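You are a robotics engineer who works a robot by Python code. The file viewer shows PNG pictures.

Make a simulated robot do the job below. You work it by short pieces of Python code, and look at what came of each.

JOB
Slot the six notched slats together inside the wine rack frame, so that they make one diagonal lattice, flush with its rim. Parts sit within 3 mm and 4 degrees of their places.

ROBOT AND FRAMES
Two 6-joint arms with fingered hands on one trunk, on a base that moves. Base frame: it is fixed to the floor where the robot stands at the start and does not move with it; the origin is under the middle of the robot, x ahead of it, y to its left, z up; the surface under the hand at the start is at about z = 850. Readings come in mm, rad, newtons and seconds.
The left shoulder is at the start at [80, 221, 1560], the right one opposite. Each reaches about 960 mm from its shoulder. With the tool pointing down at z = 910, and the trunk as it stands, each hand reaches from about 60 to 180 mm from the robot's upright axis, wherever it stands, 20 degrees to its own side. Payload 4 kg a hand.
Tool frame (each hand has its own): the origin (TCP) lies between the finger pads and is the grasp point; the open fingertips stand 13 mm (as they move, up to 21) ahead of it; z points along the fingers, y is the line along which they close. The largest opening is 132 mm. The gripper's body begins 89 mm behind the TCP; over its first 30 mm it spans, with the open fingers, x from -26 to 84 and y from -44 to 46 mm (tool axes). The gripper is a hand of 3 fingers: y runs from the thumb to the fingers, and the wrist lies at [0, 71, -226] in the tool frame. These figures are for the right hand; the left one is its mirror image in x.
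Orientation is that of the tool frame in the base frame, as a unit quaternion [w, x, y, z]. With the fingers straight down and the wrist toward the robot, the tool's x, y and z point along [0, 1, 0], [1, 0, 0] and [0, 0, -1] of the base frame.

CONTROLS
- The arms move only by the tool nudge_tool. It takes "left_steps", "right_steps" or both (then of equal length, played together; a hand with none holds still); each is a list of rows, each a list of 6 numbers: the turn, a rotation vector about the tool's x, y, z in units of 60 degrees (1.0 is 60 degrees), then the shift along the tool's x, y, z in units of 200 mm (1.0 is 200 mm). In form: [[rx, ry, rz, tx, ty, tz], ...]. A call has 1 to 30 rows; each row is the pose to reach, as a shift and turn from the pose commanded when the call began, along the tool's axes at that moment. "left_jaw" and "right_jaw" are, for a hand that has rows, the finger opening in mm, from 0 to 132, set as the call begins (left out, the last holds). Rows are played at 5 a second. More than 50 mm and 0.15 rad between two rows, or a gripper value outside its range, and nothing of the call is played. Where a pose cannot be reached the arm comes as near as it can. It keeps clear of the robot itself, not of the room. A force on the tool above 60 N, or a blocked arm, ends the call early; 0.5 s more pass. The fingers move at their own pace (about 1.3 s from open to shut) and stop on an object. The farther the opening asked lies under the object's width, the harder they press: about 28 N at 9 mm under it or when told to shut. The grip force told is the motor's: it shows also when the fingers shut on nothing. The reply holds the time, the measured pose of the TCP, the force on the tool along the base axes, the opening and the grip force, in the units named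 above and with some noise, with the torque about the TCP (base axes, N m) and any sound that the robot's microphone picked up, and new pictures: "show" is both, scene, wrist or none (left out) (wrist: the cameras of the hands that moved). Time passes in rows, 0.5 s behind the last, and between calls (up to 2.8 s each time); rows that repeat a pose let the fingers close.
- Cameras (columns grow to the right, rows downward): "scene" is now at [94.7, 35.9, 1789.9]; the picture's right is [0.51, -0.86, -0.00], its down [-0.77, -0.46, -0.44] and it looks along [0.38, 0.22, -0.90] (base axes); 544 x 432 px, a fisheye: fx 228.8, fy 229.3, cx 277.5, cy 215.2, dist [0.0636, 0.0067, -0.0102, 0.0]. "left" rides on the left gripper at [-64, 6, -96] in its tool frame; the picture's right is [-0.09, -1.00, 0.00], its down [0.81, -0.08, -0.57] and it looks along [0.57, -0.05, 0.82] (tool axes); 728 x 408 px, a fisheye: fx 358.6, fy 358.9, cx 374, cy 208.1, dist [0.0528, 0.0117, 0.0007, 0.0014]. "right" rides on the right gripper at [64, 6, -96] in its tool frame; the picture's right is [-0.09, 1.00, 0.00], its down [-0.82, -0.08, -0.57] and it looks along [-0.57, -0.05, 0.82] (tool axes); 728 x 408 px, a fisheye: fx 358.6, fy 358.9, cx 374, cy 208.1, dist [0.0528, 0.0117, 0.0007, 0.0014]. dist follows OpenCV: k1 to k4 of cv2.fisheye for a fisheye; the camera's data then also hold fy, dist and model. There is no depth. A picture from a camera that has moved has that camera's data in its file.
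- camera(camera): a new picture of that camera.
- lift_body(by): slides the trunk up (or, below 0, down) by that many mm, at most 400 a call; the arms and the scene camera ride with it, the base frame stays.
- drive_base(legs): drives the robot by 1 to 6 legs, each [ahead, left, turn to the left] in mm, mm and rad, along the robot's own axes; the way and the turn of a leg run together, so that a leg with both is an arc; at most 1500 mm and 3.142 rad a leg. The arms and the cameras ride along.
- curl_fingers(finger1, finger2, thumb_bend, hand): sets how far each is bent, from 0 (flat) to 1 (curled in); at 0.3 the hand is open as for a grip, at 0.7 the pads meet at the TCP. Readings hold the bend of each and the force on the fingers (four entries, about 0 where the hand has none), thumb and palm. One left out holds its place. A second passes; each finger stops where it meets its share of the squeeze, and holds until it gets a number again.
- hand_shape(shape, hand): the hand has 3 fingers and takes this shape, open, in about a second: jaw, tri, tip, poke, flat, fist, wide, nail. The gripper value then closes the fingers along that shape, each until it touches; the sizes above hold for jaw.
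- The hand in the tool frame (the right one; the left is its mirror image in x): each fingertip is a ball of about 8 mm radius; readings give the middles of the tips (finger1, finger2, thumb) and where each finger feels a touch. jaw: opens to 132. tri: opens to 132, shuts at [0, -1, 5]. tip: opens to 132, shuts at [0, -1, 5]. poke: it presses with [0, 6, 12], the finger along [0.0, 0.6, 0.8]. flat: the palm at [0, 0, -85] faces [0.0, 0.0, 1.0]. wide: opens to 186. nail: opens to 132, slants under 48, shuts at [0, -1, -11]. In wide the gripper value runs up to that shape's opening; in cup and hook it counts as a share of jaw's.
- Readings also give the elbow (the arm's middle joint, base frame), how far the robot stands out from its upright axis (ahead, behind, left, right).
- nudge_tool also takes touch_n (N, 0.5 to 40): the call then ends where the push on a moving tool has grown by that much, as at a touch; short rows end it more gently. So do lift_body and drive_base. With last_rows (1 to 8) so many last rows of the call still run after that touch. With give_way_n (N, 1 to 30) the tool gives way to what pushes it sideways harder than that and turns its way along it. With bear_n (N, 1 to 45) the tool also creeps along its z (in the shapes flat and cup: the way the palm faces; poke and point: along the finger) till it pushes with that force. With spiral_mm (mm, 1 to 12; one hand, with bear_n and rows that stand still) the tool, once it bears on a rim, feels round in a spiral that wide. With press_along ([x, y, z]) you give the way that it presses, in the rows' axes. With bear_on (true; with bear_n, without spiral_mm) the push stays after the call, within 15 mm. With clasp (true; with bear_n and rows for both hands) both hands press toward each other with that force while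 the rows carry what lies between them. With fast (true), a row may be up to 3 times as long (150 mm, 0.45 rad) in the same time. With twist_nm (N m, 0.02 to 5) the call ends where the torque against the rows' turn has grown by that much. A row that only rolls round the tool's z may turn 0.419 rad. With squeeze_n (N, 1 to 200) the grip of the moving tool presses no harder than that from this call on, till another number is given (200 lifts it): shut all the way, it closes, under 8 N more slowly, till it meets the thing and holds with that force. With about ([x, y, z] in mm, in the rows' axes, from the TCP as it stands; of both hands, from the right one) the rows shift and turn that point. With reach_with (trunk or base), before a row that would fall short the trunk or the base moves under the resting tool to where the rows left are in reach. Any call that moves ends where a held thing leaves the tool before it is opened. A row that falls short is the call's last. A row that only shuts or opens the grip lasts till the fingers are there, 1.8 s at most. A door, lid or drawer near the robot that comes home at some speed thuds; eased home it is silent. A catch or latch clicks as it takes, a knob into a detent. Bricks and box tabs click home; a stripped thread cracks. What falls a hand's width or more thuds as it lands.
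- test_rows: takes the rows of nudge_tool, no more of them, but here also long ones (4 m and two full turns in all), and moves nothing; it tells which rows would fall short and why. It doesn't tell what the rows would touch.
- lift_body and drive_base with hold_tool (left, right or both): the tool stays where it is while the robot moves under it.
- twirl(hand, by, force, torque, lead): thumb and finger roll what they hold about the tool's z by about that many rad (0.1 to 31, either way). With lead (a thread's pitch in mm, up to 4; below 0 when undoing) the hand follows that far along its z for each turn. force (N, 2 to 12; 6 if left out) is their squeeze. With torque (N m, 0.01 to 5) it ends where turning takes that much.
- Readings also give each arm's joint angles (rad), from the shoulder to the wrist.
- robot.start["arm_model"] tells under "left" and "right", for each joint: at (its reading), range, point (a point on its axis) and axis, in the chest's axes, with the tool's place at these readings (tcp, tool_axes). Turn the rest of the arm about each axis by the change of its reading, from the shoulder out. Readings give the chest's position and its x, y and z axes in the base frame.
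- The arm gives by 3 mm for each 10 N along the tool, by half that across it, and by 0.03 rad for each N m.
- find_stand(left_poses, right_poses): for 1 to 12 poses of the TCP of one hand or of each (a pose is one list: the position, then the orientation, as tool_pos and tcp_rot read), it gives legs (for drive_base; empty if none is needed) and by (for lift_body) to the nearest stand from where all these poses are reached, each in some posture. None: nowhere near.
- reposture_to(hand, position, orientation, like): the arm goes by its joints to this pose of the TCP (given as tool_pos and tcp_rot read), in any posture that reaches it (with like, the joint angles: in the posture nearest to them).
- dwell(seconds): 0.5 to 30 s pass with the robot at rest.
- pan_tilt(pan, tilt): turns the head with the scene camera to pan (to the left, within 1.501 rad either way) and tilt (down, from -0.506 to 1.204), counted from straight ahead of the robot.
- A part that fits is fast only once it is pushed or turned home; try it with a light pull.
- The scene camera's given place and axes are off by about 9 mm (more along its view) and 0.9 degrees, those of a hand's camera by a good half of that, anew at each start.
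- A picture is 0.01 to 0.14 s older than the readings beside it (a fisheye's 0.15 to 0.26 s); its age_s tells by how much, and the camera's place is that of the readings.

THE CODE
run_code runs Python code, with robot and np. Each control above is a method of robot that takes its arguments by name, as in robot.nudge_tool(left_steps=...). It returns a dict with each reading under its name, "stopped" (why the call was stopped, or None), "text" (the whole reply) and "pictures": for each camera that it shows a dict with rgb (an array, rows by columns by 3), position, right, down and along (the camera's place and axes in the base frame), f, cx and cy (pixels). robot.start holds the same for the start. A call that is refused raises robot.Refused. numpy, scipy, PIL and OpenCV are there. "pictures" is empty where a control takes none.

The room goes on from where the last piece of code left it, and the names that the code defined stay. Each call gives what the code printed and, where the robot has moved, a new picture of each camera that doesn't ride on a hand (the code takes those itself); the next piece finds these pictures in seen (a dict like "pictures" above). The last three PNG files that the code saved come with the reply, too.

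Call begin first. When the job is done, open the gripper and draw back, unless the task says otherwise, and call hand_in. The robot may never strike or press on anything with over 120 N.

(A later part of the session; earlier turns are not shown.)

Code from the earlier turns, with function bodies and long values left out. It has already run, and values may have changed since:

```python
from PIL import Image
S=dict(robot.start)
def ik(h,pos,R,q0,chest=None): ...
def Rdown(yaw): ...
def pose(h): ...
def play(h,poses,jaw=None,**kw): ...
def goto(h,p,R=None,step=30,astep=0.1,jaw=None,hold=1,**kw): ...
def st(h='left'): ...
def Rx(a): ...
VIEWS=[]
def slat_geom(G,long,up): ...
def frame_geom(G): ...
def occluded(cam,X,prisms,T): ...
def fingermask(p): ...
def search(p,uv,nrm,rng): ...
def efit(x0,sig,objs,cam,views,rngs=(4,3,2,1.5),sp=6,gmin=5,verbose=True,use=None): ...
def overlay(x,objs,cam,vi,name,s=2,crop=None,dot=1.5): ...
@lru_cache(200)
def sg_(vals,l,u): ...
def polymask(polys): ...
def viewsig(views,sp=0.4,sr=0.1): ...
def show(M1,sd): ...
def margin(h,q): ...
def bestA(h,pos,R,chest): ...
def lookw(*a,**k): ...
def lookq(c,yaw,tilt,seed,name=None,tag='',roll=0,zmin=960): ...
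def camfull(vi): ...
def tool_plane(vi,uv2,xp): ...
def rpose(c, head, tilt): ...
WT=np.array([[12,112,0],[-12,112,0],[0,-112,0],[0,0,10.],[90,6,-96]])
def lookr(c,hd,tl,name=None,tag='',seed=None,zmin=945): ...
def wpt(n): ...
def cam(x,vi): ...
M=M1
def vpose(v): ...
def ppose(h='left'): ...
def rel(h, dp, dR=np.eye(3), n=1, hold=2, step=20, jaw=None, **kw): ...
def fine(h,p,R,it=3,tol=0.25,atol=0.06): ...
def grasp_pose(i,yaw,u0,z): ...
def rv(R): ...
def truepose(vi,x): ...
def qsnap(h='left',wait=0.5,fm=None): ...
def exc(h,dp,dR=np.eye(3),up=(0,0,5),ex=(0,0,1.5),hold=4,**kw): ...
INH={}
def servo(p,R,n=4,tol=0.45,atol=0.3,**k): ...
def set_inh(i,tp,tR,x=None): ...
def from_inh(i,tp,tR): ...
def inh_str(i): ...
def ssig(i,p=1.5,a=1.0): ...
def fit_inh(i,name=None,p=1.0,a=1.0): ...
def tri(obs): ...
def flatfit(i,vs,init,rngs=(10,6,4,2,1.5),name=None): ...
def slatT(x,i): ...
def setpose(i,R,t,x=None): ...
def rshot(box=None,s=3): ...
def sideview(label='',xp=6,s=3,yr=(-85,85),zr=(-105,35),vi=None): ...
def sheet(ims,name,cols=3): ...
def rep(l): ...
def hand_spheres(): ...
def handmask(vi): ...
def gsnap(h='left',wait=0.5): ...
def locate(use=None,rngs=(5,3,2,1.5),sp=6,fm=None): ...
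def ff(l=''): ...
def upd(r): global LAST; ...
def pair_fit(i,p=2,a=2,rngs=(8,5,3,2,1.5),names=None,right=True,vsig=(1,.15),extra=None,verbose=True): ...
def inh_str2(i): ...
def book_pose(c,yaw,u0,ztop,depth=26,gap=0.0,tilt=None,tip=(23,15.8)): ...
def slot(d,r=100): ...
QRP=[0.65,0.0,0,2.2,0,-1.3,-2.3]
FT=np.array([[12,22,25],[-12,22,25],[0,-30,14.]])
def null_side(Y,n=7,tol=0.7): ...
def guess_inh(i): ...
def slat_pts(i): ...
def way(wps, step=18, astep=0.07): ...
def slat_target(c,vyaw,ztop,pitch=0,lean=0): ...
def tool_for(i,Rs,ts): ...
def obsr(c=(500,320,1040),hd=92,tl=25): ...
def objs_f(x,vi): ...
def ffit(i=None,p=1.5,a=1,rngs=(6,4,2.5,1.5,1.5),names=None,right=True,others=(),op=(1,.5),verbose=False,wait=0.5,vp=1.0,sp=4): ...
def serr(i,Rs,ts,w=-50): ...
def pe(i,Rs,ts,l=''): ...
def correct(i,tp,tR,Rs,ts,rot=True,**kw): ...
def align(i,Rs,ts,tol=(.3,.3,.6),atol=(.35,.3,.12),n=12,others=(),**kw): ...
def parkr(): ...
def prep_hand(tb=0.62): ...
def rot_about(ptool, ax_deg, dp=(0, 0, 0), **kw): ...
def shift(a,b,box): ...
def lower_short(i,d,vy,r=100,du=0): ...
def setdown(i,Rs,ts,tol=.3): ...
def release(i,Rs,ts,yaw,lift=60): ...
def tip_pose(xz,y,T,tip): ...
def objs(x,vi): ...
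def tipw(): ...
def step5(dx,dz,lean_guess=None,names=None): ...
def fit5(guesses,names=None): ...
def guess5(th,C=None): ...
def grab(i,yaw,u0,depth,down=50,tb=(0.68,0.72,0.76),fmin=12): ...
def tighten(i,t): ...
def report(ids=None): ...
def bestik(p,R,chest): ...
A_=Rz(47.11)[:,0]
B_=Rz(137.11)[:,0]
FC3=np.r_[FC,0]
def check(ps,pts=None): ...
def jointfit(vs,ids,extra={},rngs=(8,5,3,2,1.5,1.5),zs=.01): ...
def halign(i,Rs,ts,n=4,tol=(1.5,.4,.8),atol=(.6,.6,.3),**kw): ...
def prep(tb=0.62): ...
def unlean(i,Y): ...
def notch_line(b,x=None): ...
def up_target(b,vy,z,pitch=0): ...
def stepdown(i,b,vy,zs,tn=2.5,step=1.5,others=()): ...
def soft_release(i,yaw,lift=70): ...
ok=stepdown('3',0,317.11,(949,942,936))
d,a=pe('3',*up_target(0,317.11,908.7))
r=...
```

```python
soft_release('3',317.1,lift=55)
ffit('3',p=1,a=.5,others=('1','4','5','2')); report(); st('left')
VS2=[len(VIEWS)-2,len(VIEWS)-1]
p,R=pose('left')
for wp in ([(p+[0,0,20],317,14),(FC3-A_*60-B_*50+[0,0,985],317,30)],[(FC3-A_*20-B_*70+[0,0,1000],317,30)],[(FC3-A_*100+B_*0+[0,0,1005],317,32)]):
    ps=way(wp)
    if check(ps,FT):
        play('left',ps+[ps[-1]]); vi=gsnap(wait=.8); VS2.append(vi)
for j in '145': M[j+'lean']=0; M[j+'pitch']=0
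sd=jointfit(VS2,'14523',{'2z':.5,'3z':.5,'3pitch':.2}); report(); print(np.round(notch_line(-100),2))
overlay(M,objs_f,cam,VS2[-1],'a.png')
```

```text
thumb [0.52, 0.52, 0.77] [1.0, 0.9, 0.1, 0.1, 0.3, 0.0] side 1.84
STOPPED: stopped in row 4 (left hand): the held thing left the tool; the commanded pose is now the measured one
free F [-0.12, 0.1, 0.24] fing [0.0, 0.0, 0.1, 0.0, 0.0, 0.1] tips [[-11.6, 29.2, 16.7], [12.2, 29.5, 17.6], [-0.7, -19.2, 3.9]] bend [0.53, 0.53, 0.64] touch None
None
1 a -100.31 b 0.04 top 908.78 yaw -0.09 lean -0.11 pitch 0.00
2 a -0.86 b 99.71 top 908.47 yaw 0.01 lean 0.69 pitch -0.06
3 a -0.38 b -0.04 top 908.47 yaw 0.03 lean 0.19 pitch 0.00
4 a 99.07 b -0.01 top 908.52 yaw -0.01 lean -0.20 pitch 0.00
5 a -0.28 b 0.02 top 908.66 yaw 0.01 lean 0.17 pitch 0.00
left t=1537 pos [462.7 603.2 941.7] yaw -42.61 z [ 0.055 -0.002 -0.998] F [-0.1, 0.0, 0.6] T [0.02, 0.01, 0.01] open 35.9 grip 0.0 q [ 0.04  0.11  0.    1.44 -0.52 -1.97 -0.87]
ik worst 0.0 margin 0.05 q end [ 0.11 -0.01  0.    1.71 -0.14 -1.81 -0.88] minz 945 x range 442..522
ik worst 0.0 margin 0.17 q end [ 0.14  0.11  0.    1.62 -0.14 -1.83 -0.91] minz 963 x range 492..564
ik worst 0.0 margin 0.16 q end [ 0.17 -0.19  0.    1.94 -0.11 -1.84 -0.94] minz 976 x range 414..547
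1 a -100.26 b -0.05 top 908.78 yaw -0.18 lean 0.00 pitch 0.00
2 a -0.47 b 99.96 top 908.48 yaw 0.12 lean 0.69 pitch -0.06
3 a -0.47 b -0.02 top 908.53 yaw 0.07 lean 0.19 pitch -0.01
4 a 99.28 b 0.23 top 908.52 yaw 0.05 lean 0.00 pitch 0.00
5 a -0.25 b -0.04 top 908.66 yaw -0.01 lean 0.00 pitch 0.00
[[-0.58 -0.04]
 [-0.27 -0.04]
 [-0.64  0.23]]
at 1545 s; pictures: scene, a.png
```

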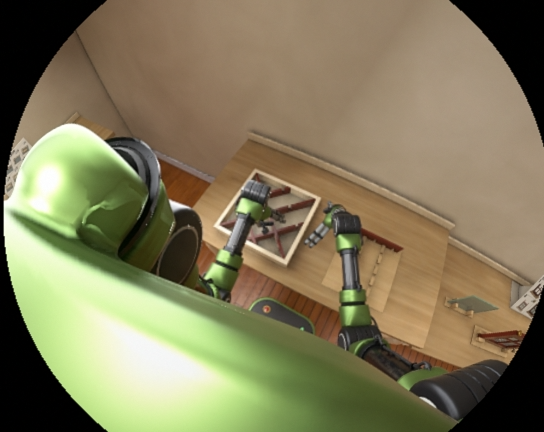

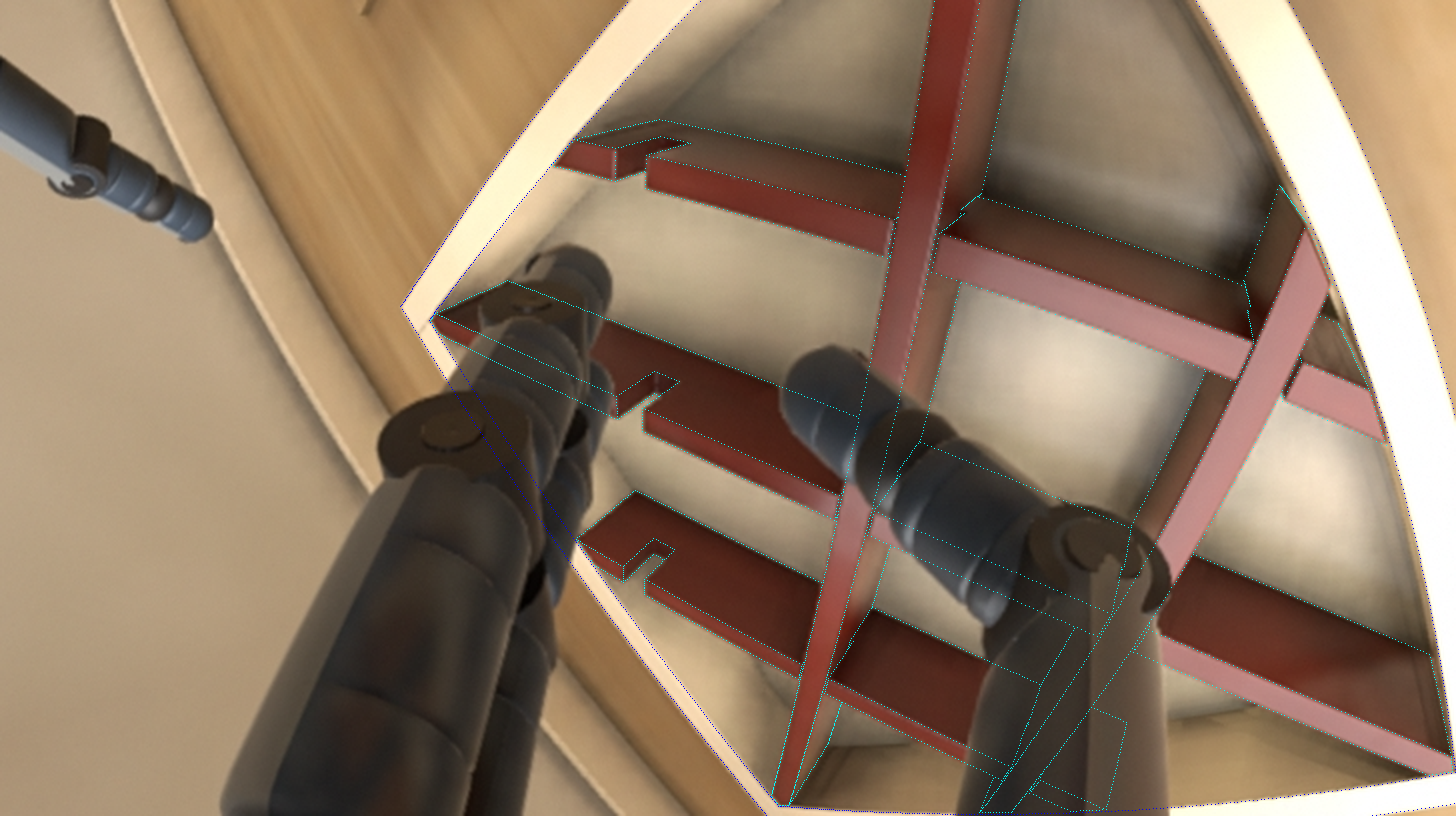

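```python
parkr(); st('right')
c6=np.array([M['6x'],M['6y']])
g6,_=book_pose(c6,182.1,0,907,depth=33,gap=4,tilt=10.5,tip=(14,15)); print(g6)
for cy in (203,150):
  for cz in (1460,1440,1420,1400,1380):
    out=[]
    for dp,t in (([0,12,0],10.5),([0,-23,3],10.5),([20,12,0],4),([0,0,55],10.5),([20,12,30],4)):
        b=bestik(g6+dp,Rdown(182.1)@Rx(-t),[2.5,cy,cz]); out.append('  -- ' if b is None else '%5.2f'%b[0])
    print(cy,cz,out,None if b is None else np.round(b[1],2))
pr,Rr=pose('right')
for dz in (100,150,190): 
    q,e=ik('right',pr+[0,0,dz],Rr,S['right_joint angles']); print(dz,np.round(q,2),round(e,1),round(margin('right',q),2))
print(WT, QRP)
```

```text
right t=1549 pos [ 495.  -136.5 1197.4] yaw 107.91 z [ 0.554  0.18  -0.813] F [0.4, -0.6, -0.5] T [-0.02, -0.02, -0.01] open 186.2 grip 0.1 q [ 0.65  0.    0.    2.2   0.   -1.31 -2.3 ]
[636.581 123.51  886.198]
203 1460 [' 0.49', ' 0.57', ' 0.55', ' 0.46', ' 0.50'] [-0.5   0.65  0.    0.92 -0.36 -1.04 -2.5 ]
203 1440 [' 0.47', ' 0.54', ' 0.51', ' 0.44', ' 0.48'] [-0.5   0.64  0.    0.99 -0.34 -1.1  -2.53]
203 1420 [' 0.45', ' 0.52', ' 0.49', ' 0.43', ' 0.45'] [-0.5   0.64  0.    1.05 -0.34 -1.16 -2.55]
203 1400 [' 0.43', ' 0.50', ' 0.46', ' 0.41', ' 0.43'] [-0.5   0.64  0.    1.1  -0.33 -1.21 -2.57]
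203 1380 [' 0.42', ' 0.48', ' 0.44', ' 0.40', ' 0.42'] [-0.5   0.65  0.    1.15 -0.32 -1.26 -2.59]
150 1460 [' 0.38', ' 0.45', ' 0.42', ' 0.36', ' 0.39'] [-0.42  0.56  0.    1.07 -0.3  -1.07 -2.61]
150 1440 [' 0.36', ' 0.43', ' 0.40', ' 0.35', ' 0.37'] [-0.42  0.56  0.    1.13 -0.29 -1.13 -2.63]
150 1420 [' 0.35', ' 0.41', ' 0.38', ' 0.33', ' 0.35'] [-0.42  0.56  0.    1.19 -0.28 -1.19 -2.65]
150 1400 [' 0.33', ' 0.40', ' 0.36', ' 0.32', ' 0.34'] [-0.42  0.57  0.    1.23 -0.28 -1.24 -2.67]
150 1380 [' 0.32', ' 0.38', ' 0.34', ' 0.31', ' 0.32'] [-0.42  0.58  0.    1.28 -0.27 -1.29 -2.68]
100 [ 0.64  0.19  0.    2.33 -0.01 -1.63 -2.3 ] 0.0 0.24
150 [ 0.64  0.32  0.    2.36 -0.01 -1.79 -2.3 ] 0.0 0.2
190 [ 0.64  0.43  0.    2.38 -0.01 -1.91 -2.3 ] 0.0 0.1
[[  12.  112.    0.]
 [ -12.  112.    0.]
 [   0. -112.    0.]
 [   0.    0.   10.]
 [  90.    6.  -96.]] [0.65, 0.0, 0, 2.2, 0, -1.3, -2.3]
at 1549 s; pictures: scene
```

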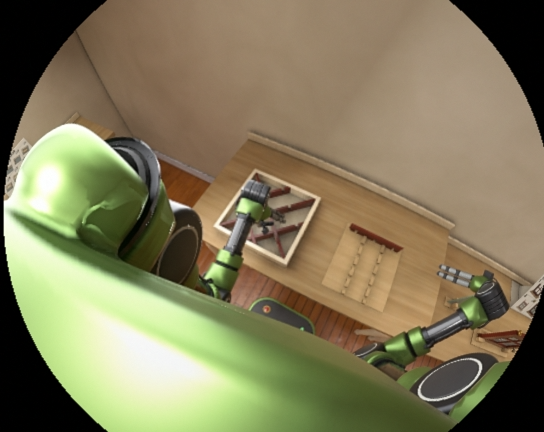

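```python
ps=way([((440,520,1020),280,28),((470,450,1030),227,15),((540,300,1010),182.1,10)])
if check(ps,FT):
    play('left',ps+[ps[-1]]); st('left')
    r=upd(robot.drive_base(legs=[[0,-110,0]])); print(r['stopped'],S['robot x, y, heading'])
    p,R=pose('left'); q,e=ik('left',p,R,S['left_joint angles'],np.array(S['chest position'])-[0,0,140]); print(q,e,margin('left',q))
    if e<1:
        r=upd(robot.lift_body(by=-140,hold_tool='both')); print(r['stopped'],S['chest position'])
    st('left'); st('right')
    TIP=prep(); print(TIP)
```

```text
ik worst 0.0 margin 0.16 q end [-0.5   0.3   0.    1.39 -0.27 -1.25 -2.58] minz 984 x range 416..567
left t=1558 pos [ 540.9  301.1 1011.1] yaw -177.86 z [-0.173 -0.002 -0.985] F [-0.8, -0.5, 0.2] T [0.03, 0.03, 0.02] open 35.9 grip 0.1 q [-0.5   0.29  0.    1.41 -0.28 -1.25 -2.58]
None [2.5, 202.9, 0.003]
[-0.499  0.377  0.     1.7   -0.258 -1.612 -2.678] 5.167275522823931e-13 0.32432670372830597
None [2.0, 204.0, 1447.1]
left t=1563 pos [ 542.4  191.4 1010.1] yaw -177.96 z [-0.17  -0.004 -0.985] F [0.1, -0.1, 0.0] T [0.02, 0.0, -0.01] open 35.9 grip 0.0 q [-0.5   0.37  0.    1.71 -0.26 -1.62 -2.68]
right t=1563 pos [ 494.8 -246.6 1197.7] yaw 107.90 z [ 0.552  0.179 -0.814] F [0.2, 0.0, 0.1] T [0.01, 0.0, 0.01] open 186.2 grip 0.1 q [ 0.65  0.28  0.    2.37  0.   -1.76 -2.3 ]
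[[-11.7, 25.0, 16.2], [11.7, 24.8, 16.3], [-0.5, 22.8, 1.0]] [[-11.5, 12.1, 15.6], [12.2, 16.1, 14.4], [-0.4, -22.7, 4.2]]
[[-11.8, 23.8, 15.8], [12.3, 25.3, 15.6], [-0.1, 21.8, 1.8]] [[-11.8, 10.7, 14.2], [11.8, 15.0, 15.7], [-0.5, -22.2, 3.5]]
[[-12.4, 24.6, 15.8], [12.5, 23.1, 15.6], [0.4, 21.0, 1.2]] [[-11.6, 12.4, 14.8], [11.6, 15.6, 14.7], [0.4, -21.9, 5.2]]
[[-12.0, 26.2, 16.0], [12.6, 24.6, 16.0], [0.3, 22.9, 0.9]] [[-11.9, 14.5, 15.5], [12.4, 14.1, 15.3], [0.0, -21.8, 4.6]]
(np.float64(14.3), np.float64(15.4))
at 1582 s; pictures: scene
```

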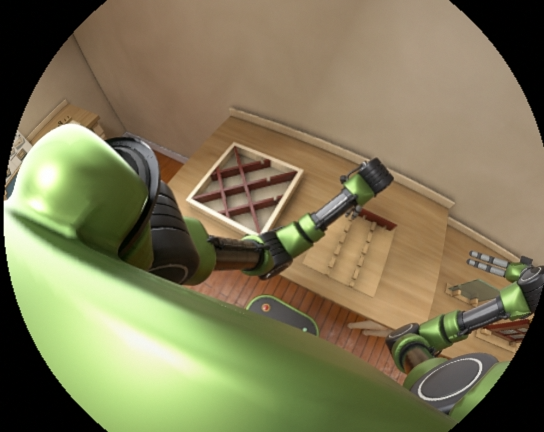

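```python
X=Rdown(182.1)[:,0]; Y=Rdown(182.1)[:,1]
gp,gR=book_pose(c6,182.1,0,907,depth=30,gap=4,tilt=10.5,tip=TIP); print(gp)
goto('left',gp+[0,0,52],gR,step=14,hold=2); st('left')
pt,Rt,vi,Mx=locate(rngs=(10,6,4,2.5,1.5)); print(pt-(gp+[0,0,52]),rv(gR@Rt.T))
overlay(Mx,objs,cam,vi,'a.png')
Image.fromarray(VIEWS[vi]['rgb']).crop((320,290,420,390)).resize((800,800),Image.LANCZOS).save('b.png')
```

```text
[636.948 123.524 889.536]
left t=1585 pos [638.5 122.9 940.6] yaw -178.07 z [-0.182 -0.01  -0.983] F [-0.4, -0.1, -0.1] T [0.0, 0.01, -0.03] open 25.5 grip 0.1 q [-0.52  0.67  0.    1.01 -0.27 -1.24 -2.55]
[-0.145 -1.978 -1.828] [ 0.333 -0.065  0.067]
at 1586 s; pictures: scene, a.png, b.png
```

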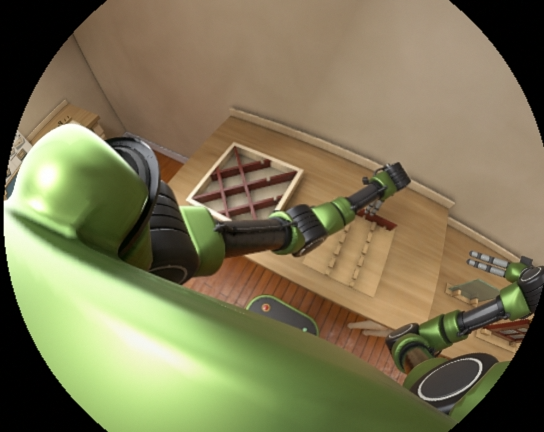

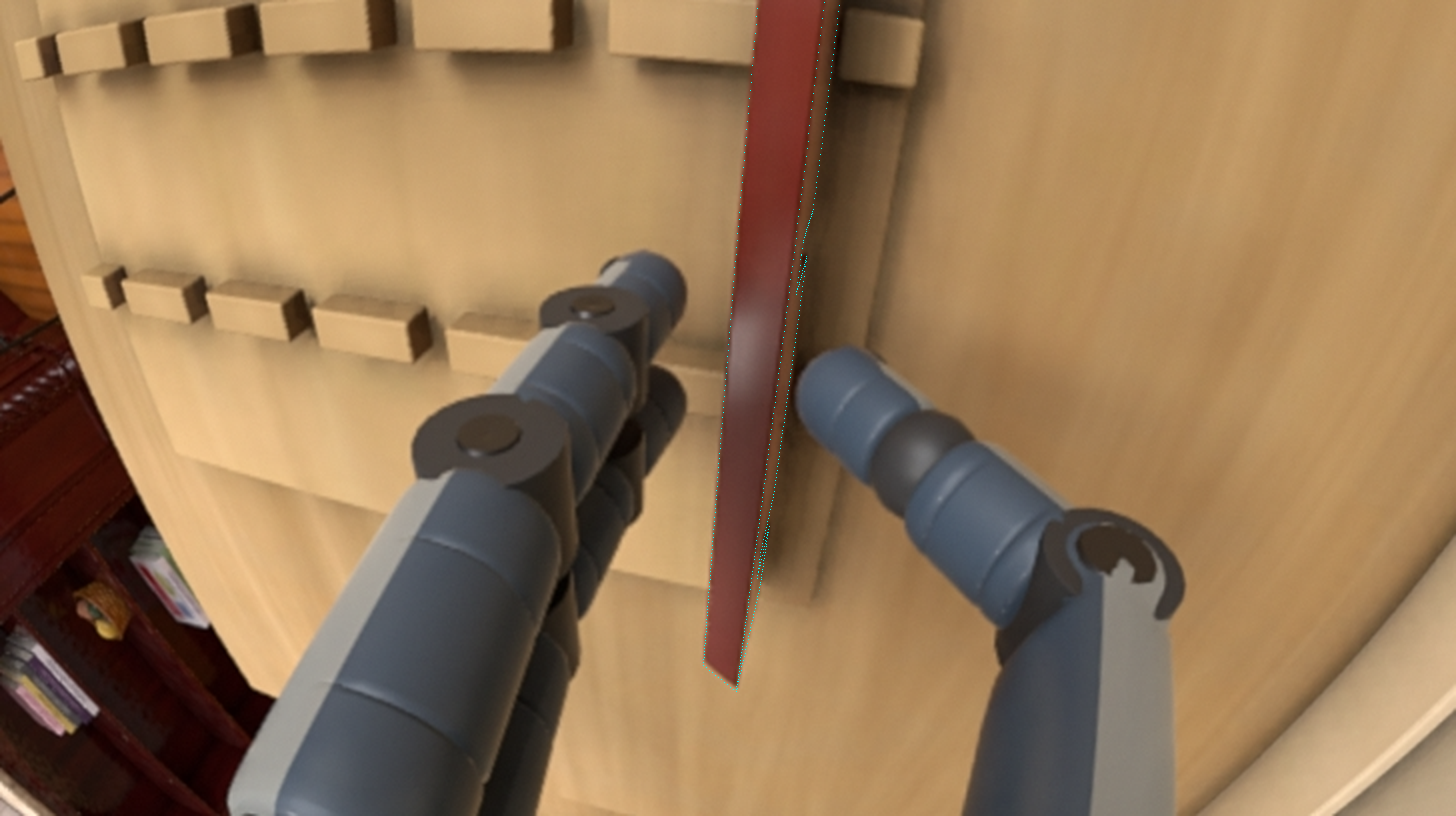

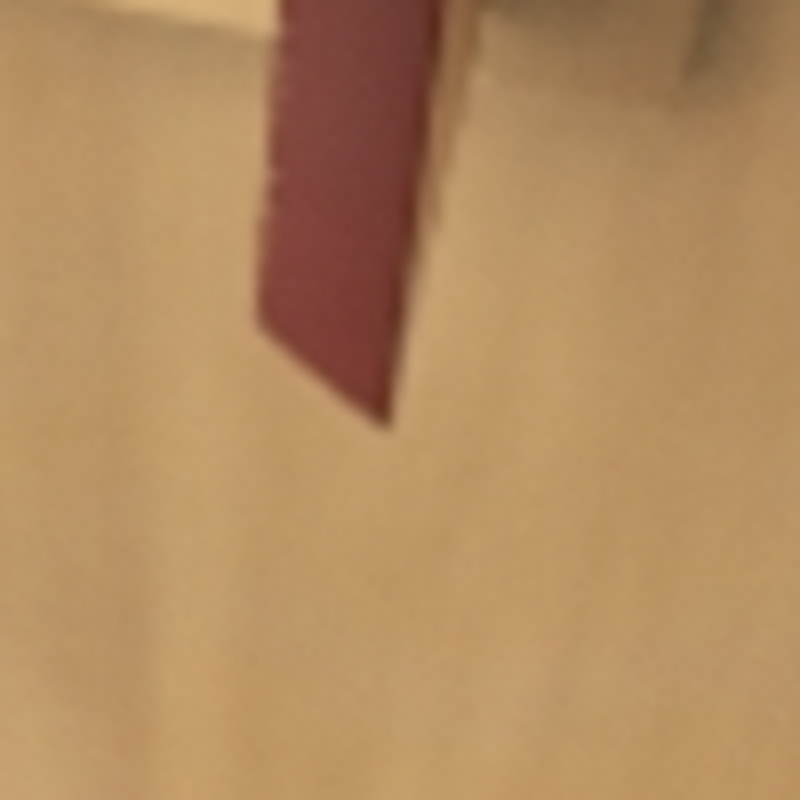

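```python
ok=grab('6',182.1,0,30,down=51,tb=(0.68,0.72),fmin=5); print(ok); st('left')
if ok:
    r=rel('left',X*23+[0,0,.7],step=3,touch_n=4); print(r['stopped']); ff('slid'); st('left')
    upd(robot.curl_fingers(thumb_bend=0.62,hand='left')); INH.pop('6')
    rel('left',Y*4,step=1.5); ff('free')
    r=rel('left',[0,0,52],step=8,touch_n=3); print(r['stopped'])
    c6n=c6+X[:2]*23
    M.update({'6x':c6n[0],'6y':c6n[1],'6z':906,'6pitch':0,'6lean':-.2,'6yaw':2.05})
    TIP=prep(); print(TIP)
    gp,gR=book_pose(c6n,182.1,-34,907,depth=34,gap=4,tilt=10.5,tip=TIP); print(gp)
    goto('left',gp+[0,0,56],gR,step=10,hold=2); st('left')
    pt,Rt,vi,Mx=locate(rngs=(6,4,2.5,1.5)); print(pt-(gp+[0,0,56]),rv(gR@Rt.T))
    overlay(Mx,objs,cam,vi,'b.png')
```

```text
down F [-0.03, 0.03, -0.04] fing [0.0, 0.0, 0.1, 0.1, 0.0, 0.1] tips [[-11.9, 14.5, 15.5], [12.4, 14.1, 15.3], [0.0, -21.8, 4.6]] bend [0.61, 0.61, 0.62] touch None
0.68 F [-0.18, 0.22, 0.09] fing [0.1, 0.5, 0.0, 0.1, 0.5, 0.1] tips [[-11.9, 14.5, 15.5], [12.5, 14.9, 14.6], [-0.4, -12.4, 4.1]] bend [0.61, 0.61, 0.68] touch [None, [11.0, 6.0, 13.7], [-0.8, -2.4, 4.3]]
nulled F [-0.51, -0.08, -0.33] fing [0.0, 0.4, 0.0, 0.0, 0.1, 0.0] tips [[-11.9, 14.5, 15.5], [12.5, 14.9, 14.6], [0.1, -13.0, 3.7]] bend [0.61, 0.61, 0.68] touch [None, [10.4, 7.4, 15.0], None]
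0.72 F [3.67, 0.21, -0.04] fing [3.4, 2.8, 0.0, 0.0, 9.6, 0.0] tips [[-11.5, 19.6, 16.0], [12.1, 18.3, 15.8], [0.2, -4.8, 2.3]] bend [0.58, 0.59, 0.72] touch [[-10.7, 16.7, -10.8], [11.0, 16.9, -10.0], [0.0, 0.8, 4.8]]
side -1.84 side -0.49 nulled F [0.53, -0.09, -0.09] fing [3.7, 3.2, 0.1, 0.0, 7.4, 0.0] tips [[-13.0, 19.5, 15.4], [12.2, 18.9, 16.0], [0.7, -3.7, 1.7]] bend [0.58, 0.58, 0.74] touch [[-10.7, 16.9, -10.9], [9.9, 13.1, 14.3], [0.0, 2.5, 2.6]]
n 140 median|r| 0.30 frac>1: 0.11
6 {'6x': '638.88±0.94', '6y': '122.23±1.12', '6z': '905.70±1.08', '6yaw': '2.23±0.17', '6lean': '-0.24±0.24', '6pitch': '-0.46±0.35'} inhand t=[  0.4   11.59 -13.12] rot=[10.22  0.18 -0.13]
True
left t=1600 pos [647.9 123.8 890.1] yaw -177.90 z [-0.182 -0.01  -0.983] F [0.8, -0.7, 0.1] T [0.0, -0.02, 0.0] open 15.0 grip 7.1 q [-0.51  0.72  0.    0.77 -0.3  -1.06 -2.5 ]
None
slid F [0.09, 0.01, -0.01] fing [3.7, 3.5, 0.1, 0.0, 7.2, 0.0] tips [[-13.0, 19.5, 15.4], [11.5, 20.3, 15.9], [-0.2, -2.6, 1.6]] bend [0.58, 0.58, 0.74] touch [[-11.1, 17.9, -10.8], [10.3, 14.0, 13.9], [0.3, 3.1, 2.4]]
left t=1603 pos [650.1 101.7 891.1] yaw -177.98 z [-0.183 -0.009 -0.983] F [-0.2, -1.3, 0.6] T [-0.02, 0.01, 0.0] open 15.1 grip 6.6 q [-0.54  0.79  0.    0.65 -0.32 -1.02 -2.45]
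free F [-0.22, 0.1, -0.03] fing [0.0, 0.1, 0.0, 0.0, 0.0, 0.0] tips [[-11.7, 20.8, 15.7], [11.5, 20.3, 15.9], [0.1, -23.3, 4.0]] bend [0.57, 0.58, 0.62] touch None
None
[[-12.3, 25.2, 15.6], [11.7, 25.6, 16.0], [0.6, 22.5, 1.0]] [[-11.3, 12.7, 14.0], [11.5, 10.8, 14.9], [-0.4, -22.1, 4.2]]
[[-11.7, 26.4, 16.1], [11.6, 25.9, 16.9], [0.3, 24.2, 1.0]] [[-11.6, 16.4, 15.4], [12.1, 17.2, 15.5], [0.3, -21.6, 3.6]]
[[-12.1, 22.7, 16.2], [12.6, 24.2, 16.6], [0.4, 21.1, 2.2]] [[-11.6, 14.3, 14.6], [11.5, 14.4, 14.4], [0.0, -22.0, 3.2]]
(np.float64(14.350000000000001), np.float64(14.5))
[636.431 134.512 884.642]
left t=1623 pos [635.6 133.8 940.1] yaw -177.95 z [-0.189 -0.003 -0.982] F [0.3, -1.0, 0.2] T [0.03, -0.02, 0.01] open 24.4 grip 0.0 q [-0.51  0.65  0.    1.05 -0.27 -1.26 -2.57]
[-2.447 -1.759 -1.216] [-0.127 -0.375 -0.051]
at 1624 s; pictures: scene, a.png, b.png
```

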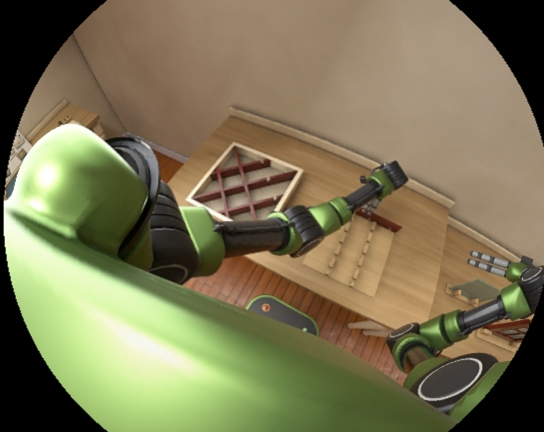

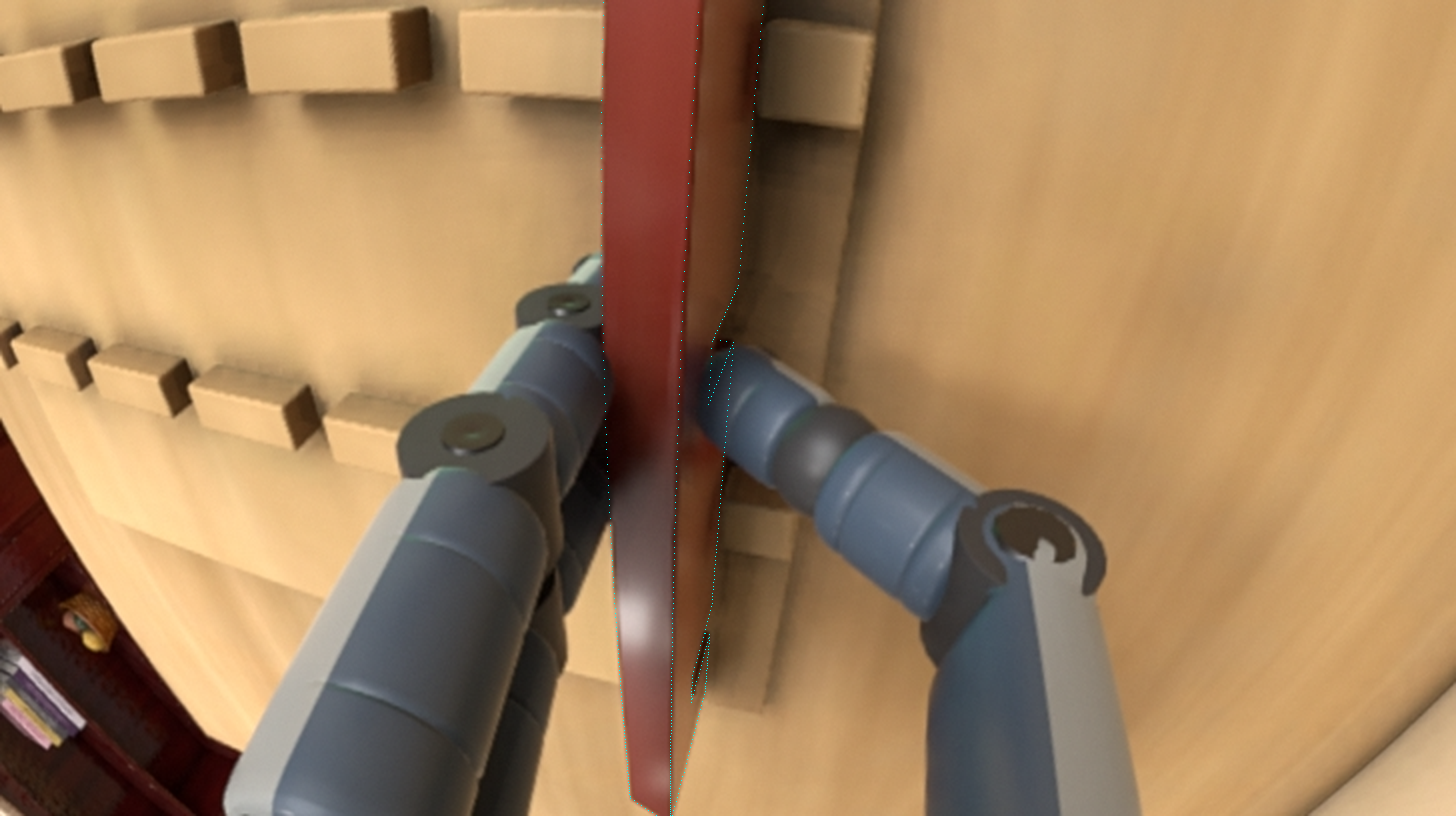

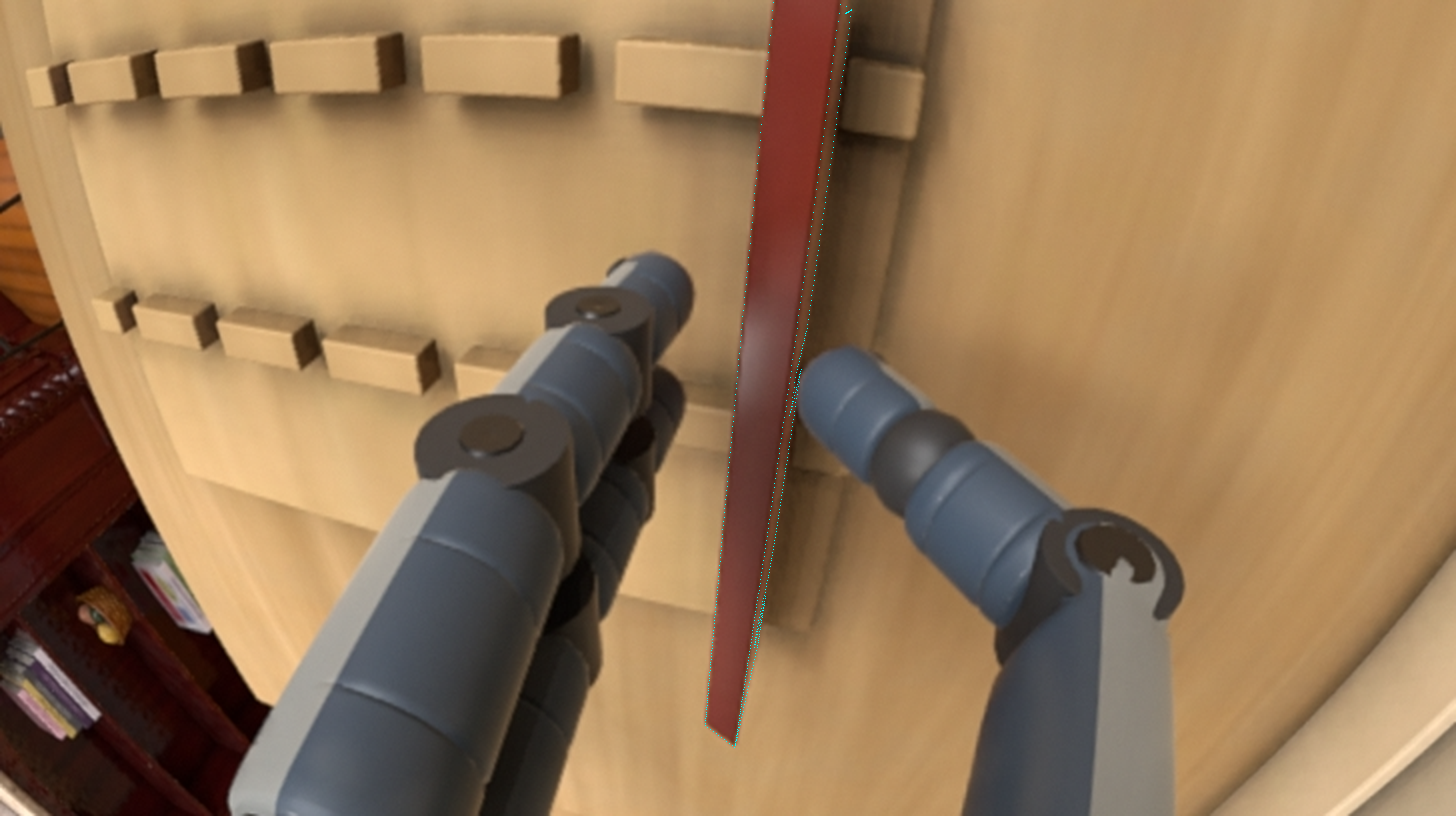

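```python
servo(gp+[0,0,56],gR,tol=.7,atol=.5)
ok=grab('6',182.1,-34,34,down=56); print(ok); st('left')
if ok:
    unlean('6',Y)
    tighten('6',0.805); null_side(Y); upd(robot.dwell(seconds=2)); ff()
    if S['left_finger forces'][4]<17:
        tighten('6',round(S['left_bend'][2]+0.03,3)); null_side(Y); upd(robot.dwell(seconds=2)); ff()
    unlean('6',Y); st('left')
```

```text
servo [2.4  1.97 1.06] [-0.12 -0.38 -0.06]
servo [-0.77 -0.42 -0.6 ] [-0.21 -0.5  -0.01]
servo [ 0.85  0.84 -0.41] [-0.12  0.21 -0.04]
servo [0.15 0.52 0.59] [-0.13  0.17 -0.03]
down F [0.11, 0.03, -0.19] fing [0.0, 0.0, 0.0, 0.0, 0.0, 0.1] tips [[-11.6, 14.3, 14.6], [11.5, 14.4, 14.4], [0.0, -22.0, 3.2]] bend [0.61, 0.61, 0.62] touch None
0.68 F [-1.86, 0.04, -0.01] fing [0.9, 0.6, 0.1, 0.1, 0.0, 0.0] tips [[-11.6, 14.8, 15.0], [11.6, 15.4, 15.7], [0.0, -11.9, 4.1]] bend [0.61, 0.6, 0.68] touch [[-12.0, 7.7, 15.1], [12.3, 7.6, 14.3], None]
STOPPED: stopped in row 3 (left hand): the held thing left the tool; the commanded pose is now the measured one
side 0.04 nulled F [-0.24, -0.05, -0.12] fing [0.4, 0.1, 0.1, 0.0, 0.3, 0.0] tips [[-11.6, 14.8, 15.0], [11.6, 15.4, 15.7], [0.0, -11.9, 4.1]] bend [0.61, 0.6, 0.68] touch [[-11.9, 7.3, 14.3], None, None]
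0.72 F [4.32, -0.36, -0.01] fing [3.5, 4.8, 0.1, 0.0, 12.7, 0.0] tips [[-12.2, 18.0, 16.4], [12.3, 20.1, 15.6], [0.0, -4.8, 1.6]] bend [0.59, 0.58, 0.75] touch [[-12.2, 16.0, -14.3], [11.9, 16.9, -14.4], [-0.4, 1.2, 2.6]]
side -2.65 side -0.52 nulled F [0.27, 0.44, 0.07] fing [4.1, 5.1, 0.0, 0.0, 9.6, 0.0] tips [[-11.6, 20.5, 15.8], [12.1, 20.6, 16.5], [0.4, -3.0, 0.2]] bend [0.58, 0.57, 0.77] touch [[-12.0, 14.6, 14.2], [11.6, 16.4, -14.3], [0.7, 3.0, 1.5]]
0.76 F [1.1, -0.12, 0.09] fing [1.5, 1.5, 0.0, 0.0, 4.3, 0.0] tips [[-12.5, 22.5, 16.0], [11.9, 21.6, 16.2], [-0.8, -3.8, 0.7]] bend [0.56, 0.56, 0.76] touch [[-12.6, 15.5, -13.4], [11.9, 15.8, -13.1], [0.2, 3.2, 0.6]]
side -0.71 side -0.23 nulled F [1.15, -0.23, 0.05] fing [1.7, 1.5, 0.0, 0.0, 4.2, 0.2] tips [[-12.5, 22.5, 16.0], [11.9, 21.6, 16.2], [-0.8, -3.8, 0.7]] bend [0.56, 0.56, 0.76] touch [[-11.9, 16.5, -10.9], [11.4, 15.5, -11.2], [-0.1, 2.9, 1.0]]
n 134 median|r| 0.15 frac>1: 0.01
6 {'6x': '644.58±0.94', '6y': '100.77±1.00', '6z': '907.31±1.04', '6yaw': '1.97±0.16', '6lean': '-7.21±0.19', '6pitch': '0.39±0.48'} inhand t=[ 34.29   9.85 -21.56] rot=[ 2.96 -0.31  0.09]
True
left t=1650 pos [650.7 134.4 886.1] yaw -177.96 z [-0.176 -0.005 -0.984] F [0.2, 0.0, 0.2] T [-0.02, 0.01, 0.01] open 17.3 grip 3.3 q [-0.5   0.71  0.    0.78 -0.3  -1.05 -2.52]
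lean out F [-0.18, 0.12, -0.37] fing [2.0, 1.6, 0.1, 0.0, 3.6, 0.1] tips [[-12.5, 22.5, 16.0], [11.6, 22.1, 15.3], [0.7, -3.3, 0.9]] bend [0.56, 0.56, 0.76] touch [[-11.3, 16.1, -10.4], [11.7, 15.5, -10.0], [-0.2, 3.7, 1.4]]
nulled F [0.08, 0.1, -0.15] fing [2.0, 1.5, 0.1, 0.1, 3.5, 0.0] tips [[-12.5, 22.5, 16.0], [11.6, 22.1, 15.3], [0.7, -3.3, 0.9]] bend [0.56, 0.56, 0.76] touch [[-11.4, 16.4, -10.0], [12.0, 16.0, -9.2], [-0.2, 3.7, 1.4]]
n 130 median|r| 0.17 frac>1: 0.00
6 {'6x': '639.73±0.94', '6y': '100.57±1.05', '6z': '907.11±1.05', '6yaw': '1.80±0.16', '6lean': '-1.16±0.19', '6pitch': '0.48±0.52'} inhand t=[ 34.12   9.83 -21.81] rot=[ 2.03 -0.21  0.28]
0.805 F [2.26, -0.18, -0.28] fing [8.4, 2.0, 0.0, 0.1, 13.0, 0.1] tips [[-11.8, 23.2, 16.5], [12.0, 22.7, 16.0], [0.2, -1.1, 0.3]] bend [0.55, 0.56, 0.75] touch [[-10.3, 17.0, -10.7], [11.5, 16.5, 15.6], [0.1, 4.2, 0.9]]
n 133 median|r| 0.18 frac>1: 0.00
6 {'6x': '640.37±0.94', '6y': '100.57±1.05', '6z': '907.99±1.04', '6yaw': '2.00±0.17', '6lean': '-0.45±0.19', '6pitch': '0.75±0.48'} inhand t=[ 33.38  11.24 -22.14] rot=[ 2.55 -0.53  0.28]
side -0.79 side 0.22 nulled F [-0.76, 0.29, 0.03] fing [8.8, 2.5, 0.1, 0.1, 10.9, 0.0] tips [[-11.8, 23.2, 16.5], [11.5, 23.8, 16.3], [0.2, -1.1, 0.3]] bend [0.55, 0.56, 0.76] touch [[-10.6, 17.8, -9.5], [12.3, 17.7, 15.7], [0.3, 5.1, -0.1]]
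 F [-0.59, 0.17, -0.44] fing [8.8, 2.6, 0.0, 0.1, 11.0, 0.0] tips [[-11.8, 23.2, 16.5], [11.5, 23.8, 16.3], [0.2, -1.1, 0.3]] bend [0.55, 0.56, 0.76] touch [[-11.1, 16.9, -10.1], [12.0, 16.4, 16.1], [-0.5, 4.7, -0.1]]
0.79 F [1.83, -0.16, -0.7] fing [13.7, 4.4, 0.1, 0.0, 20.1, 0.1] tips [[-11.7, 26.1, 16.9], [12.3, 24.8, 17.0], [0.0, 1.7, -2.4]] bend [0.54, 0.55, 0.79] touch [[-11.5, 19.6, -11.8], [12.2, 19.7, -12.3], [-0.2, 7.8, -1.5]]
n 130 median|r| 0.16 frac>1: 0.00
6 {'6x': '640.84±0.94', '6y': '100.95±1.02', '6z': '908.40±1.04', '6yaw': '1.99±0.17', '6lean': '-0.80±0.20', '6pitch': '0.78±0.46'} inhand t=[ 33.74  13.61 -22.75] rot=[ 2.2  -0.46  0.36]
side -1.26 side -1.16 side 0.7 side -1.06 side 1.02 side 0.22 nulled F [0.12, 0.67, 0.09] fing [14.3, 5.1, 0.1, 0.0, 19.5, 0.0] tips [[-11.8, 27.5, 17.2], [12.3, 25.9, 17.1], [0.0, 3.3, -2.6]] bend [0.53, 0.54, 0.8] touch [[-11.1, 20.8, -10.5], [12.2, 21.6, -11.7], [0.2, 9.1, -3.5]]
 F [-0.15, 0.49, -0.04] fing [14.4, 5.2, 0.0, 0.0, 19.6, 0.1] tips [[-11.8, 27.5, 17.2], [12.3, 25.9, 17.1], [0.0, 3.3, -2.6]] bend [0.53, 0.54, 0.8] touch [[-11.5, 21.0, -11.4], [11.8, 21.2, -11.5], [-0.3, 8.7, -2.6]]
lean out F [0.4, -0.11, -0.48] fing [14.2, 5.0, 0.0, 0.0, 19.8, 0.1] tips [[-11.8, 27.5, 17.2], [12.3, 25.9, 17.1], [0.0, 3.3, -2.6]] bend [0.53, 0.54, 0.8] touch [[-11.3, 20.5, -11.3], [12.4, 20.7, -11.3], [-0.3, 8.5, -3.0]]
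nulled F [0.57, -0.16, -0.74] fing [14.4, 5.0, 0.0, 0.0, 19.8, 0.0] tips [[-11.8, 27.5, 17.2], [12.3, 25.9, 17.1], [0.0, 3.3, -2.6]] bend [0.53, 0.54, 0.8] touch [[-11.5, 21.0, -11.2], [11.8, 21.7, -11.0], [-0.4, 9.0, -3.1]]
n 131 median|r| 0.18 frac>1: 0.02
6 {'6x': '639.72±0.94', '6y': '101.76±1.10', '6z': '908.96±1.04', '6yaw': '0.97±0.16', '6lean': '0.31±0.20', '6pitch': '0.14±0.49'} inhand t=[ 33.34  14.87 -22.81] rot=[ 0.55 -0.06  0.95]
left t=1682 pos [653.2 137.  888.1] yaw -178.06 z [-0.004  0.001 -1.   ] F [0.1, 0.4, -0.2] T [0.03, 0.01, 0.11] open 18.5 grip 19.5 q [-0.53  0.58  0.    0.99 -0.42 -1.   -2.45]
at 1682 s; pictures: scene, a.png
```

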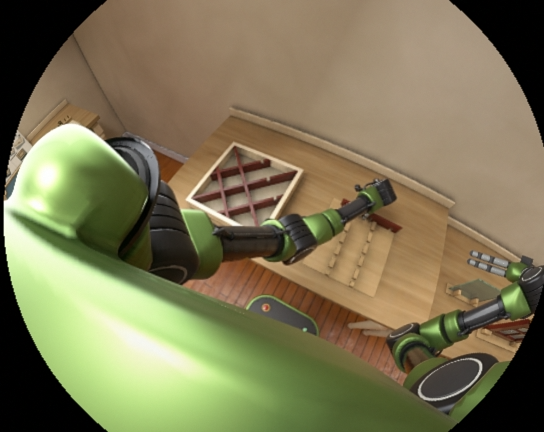

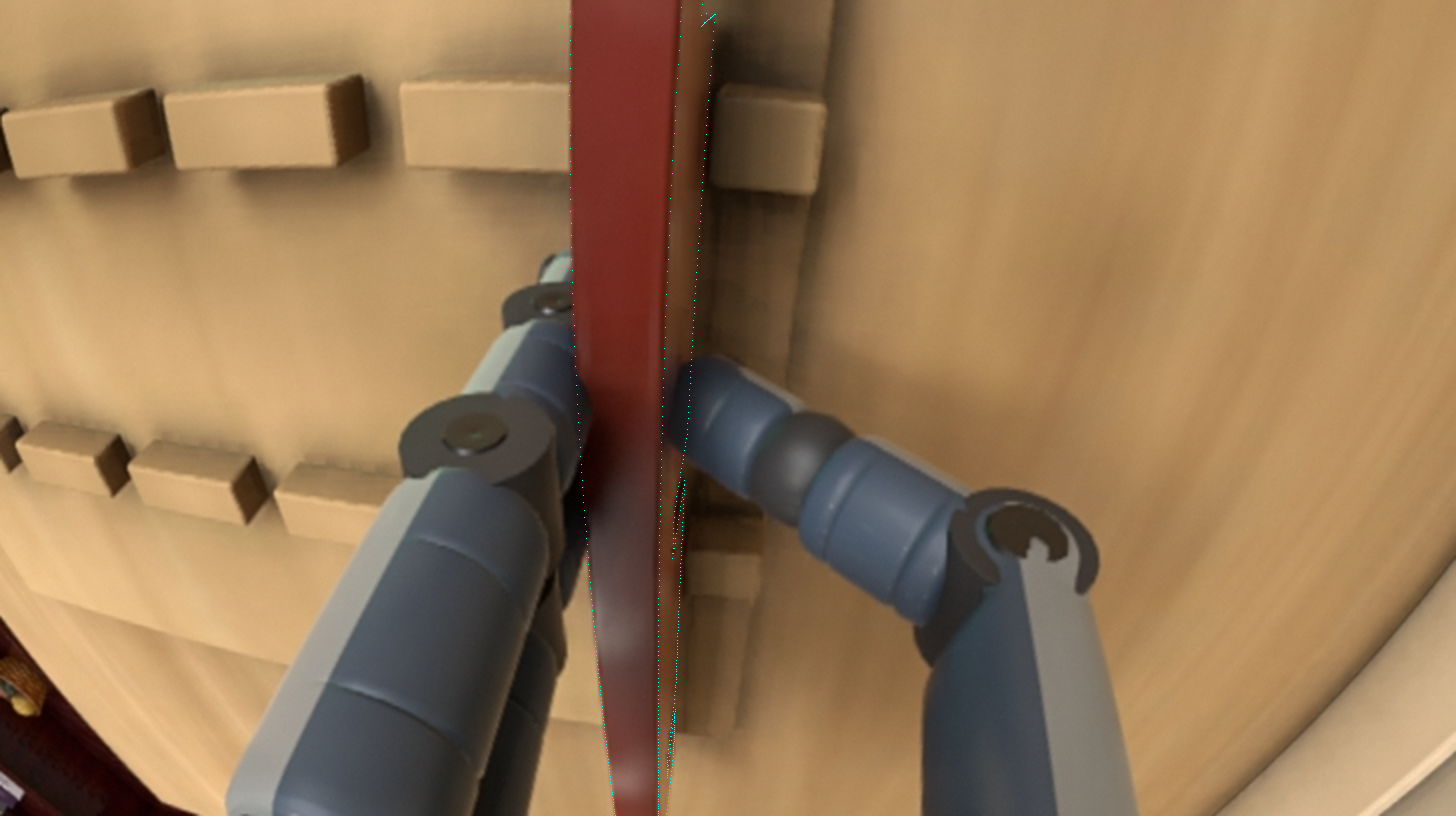

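```python
upd(robot.curl_fingers(thumb_bend=0.76,hand='left')); ff('r1'); INH.pop('6')
rel('left',Y*2,step=1.5)
upd(robot.curl_fingers(thumb_bend=0.62,hand='left')); rel('left',Y*3,step=1.5); ff('free')
r=rel('left',[0,0,56],step=8,touch_n=3); print(r['stopped'])
M.update({'6x':c6n[0],'6y':c6n[1],'6z':906,'6pitch':0,'6lean':-.2,'6yaw':2.05})
TIP=prep(); print(TIP)
gp,gR=book_pose(c6n,182.1,-34,907,depth=32,gap=4,tilt=10.5,tip=TIP); print(gp)
goto('left',gp+[0,0,56],gR,step=10,hold=2); st('left')
servo(gp+[0,0,56],gR,tol=.7,atol=.5); st('left')
pt,Rt,vi,Mx=locate(rngs=(6,4,2.5,1.5)); print(pt-(gp+[0,0,56]),rv(gR@Rt.T))
overlay(Mx,objs,cam,vi,'b.png')
```

```text
r1 F [-1.04, 0.17, -0.04] fing [0.3, 1.2, 0.0, 0.0, 0.1, 0.0] tips [[-11.8, 27.5, 17.2], [11.7, 26.5, 16.4], [0.5, -2.8, -1.0]] bend [0.53, 0.54, 0.77] touch [None, [10.9, 19.1, 17.5], None]
free F [0.05, 0.2, -0.1] fing [0.0, 0.1, 0.0, 0.1, 0.1, 0.1] tips [[-12.8, 24.0, 16.3], [12.2, 24.0, 16.6], [0.1, -22.9, 3.8]] bend [0.55, 0.55, 0.61] touch None
None
[[-12.1, 24.1, 15.3], [11.6, 22.2, 15.5], [0.0, 21.6, 2.6]] [[-12.2, 14.5, 14.6], [12.1, 14.5, 14.5], [-0.2, -23.0, 4.3]]
(np.float64(14.5), np.float64(14.55))
[636.587 134.518 886.664]
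left t=1697 pos [636.8 134.8 939.6] yaw -177.73 z [-0.183 -0.009 -0.983] F [0.4, -0.9, 0.6] T [0.02, 0.01, 0.0] open 25.8 grip 0.0 q [-0.5   0.65  0.    1.06 -0.27 -1.26 -2.57]
servo [1.33 0.96 2.13] [ 0.29 -0.19 -0.26]
servo [ 0.54 -0.54  0.73] [ 0.13 -0.05 -0.24]
left t=1698 pos [636.5 136.7 942.6] yaw -177.73 z [-0.183 -0.009 -0.983] F [0.2, 0.2, 0.1] T [0.0, 0.02, 0.04] open 25.8 grip 0.0 q [-0.5   0.65  0.    1.06 -0.27 -1.26 -2.57]
[-0.588  0.514 -0.768] [ 0.135 -0.037 -0.238]
at 1699 s; pictures: scene, b.png
```

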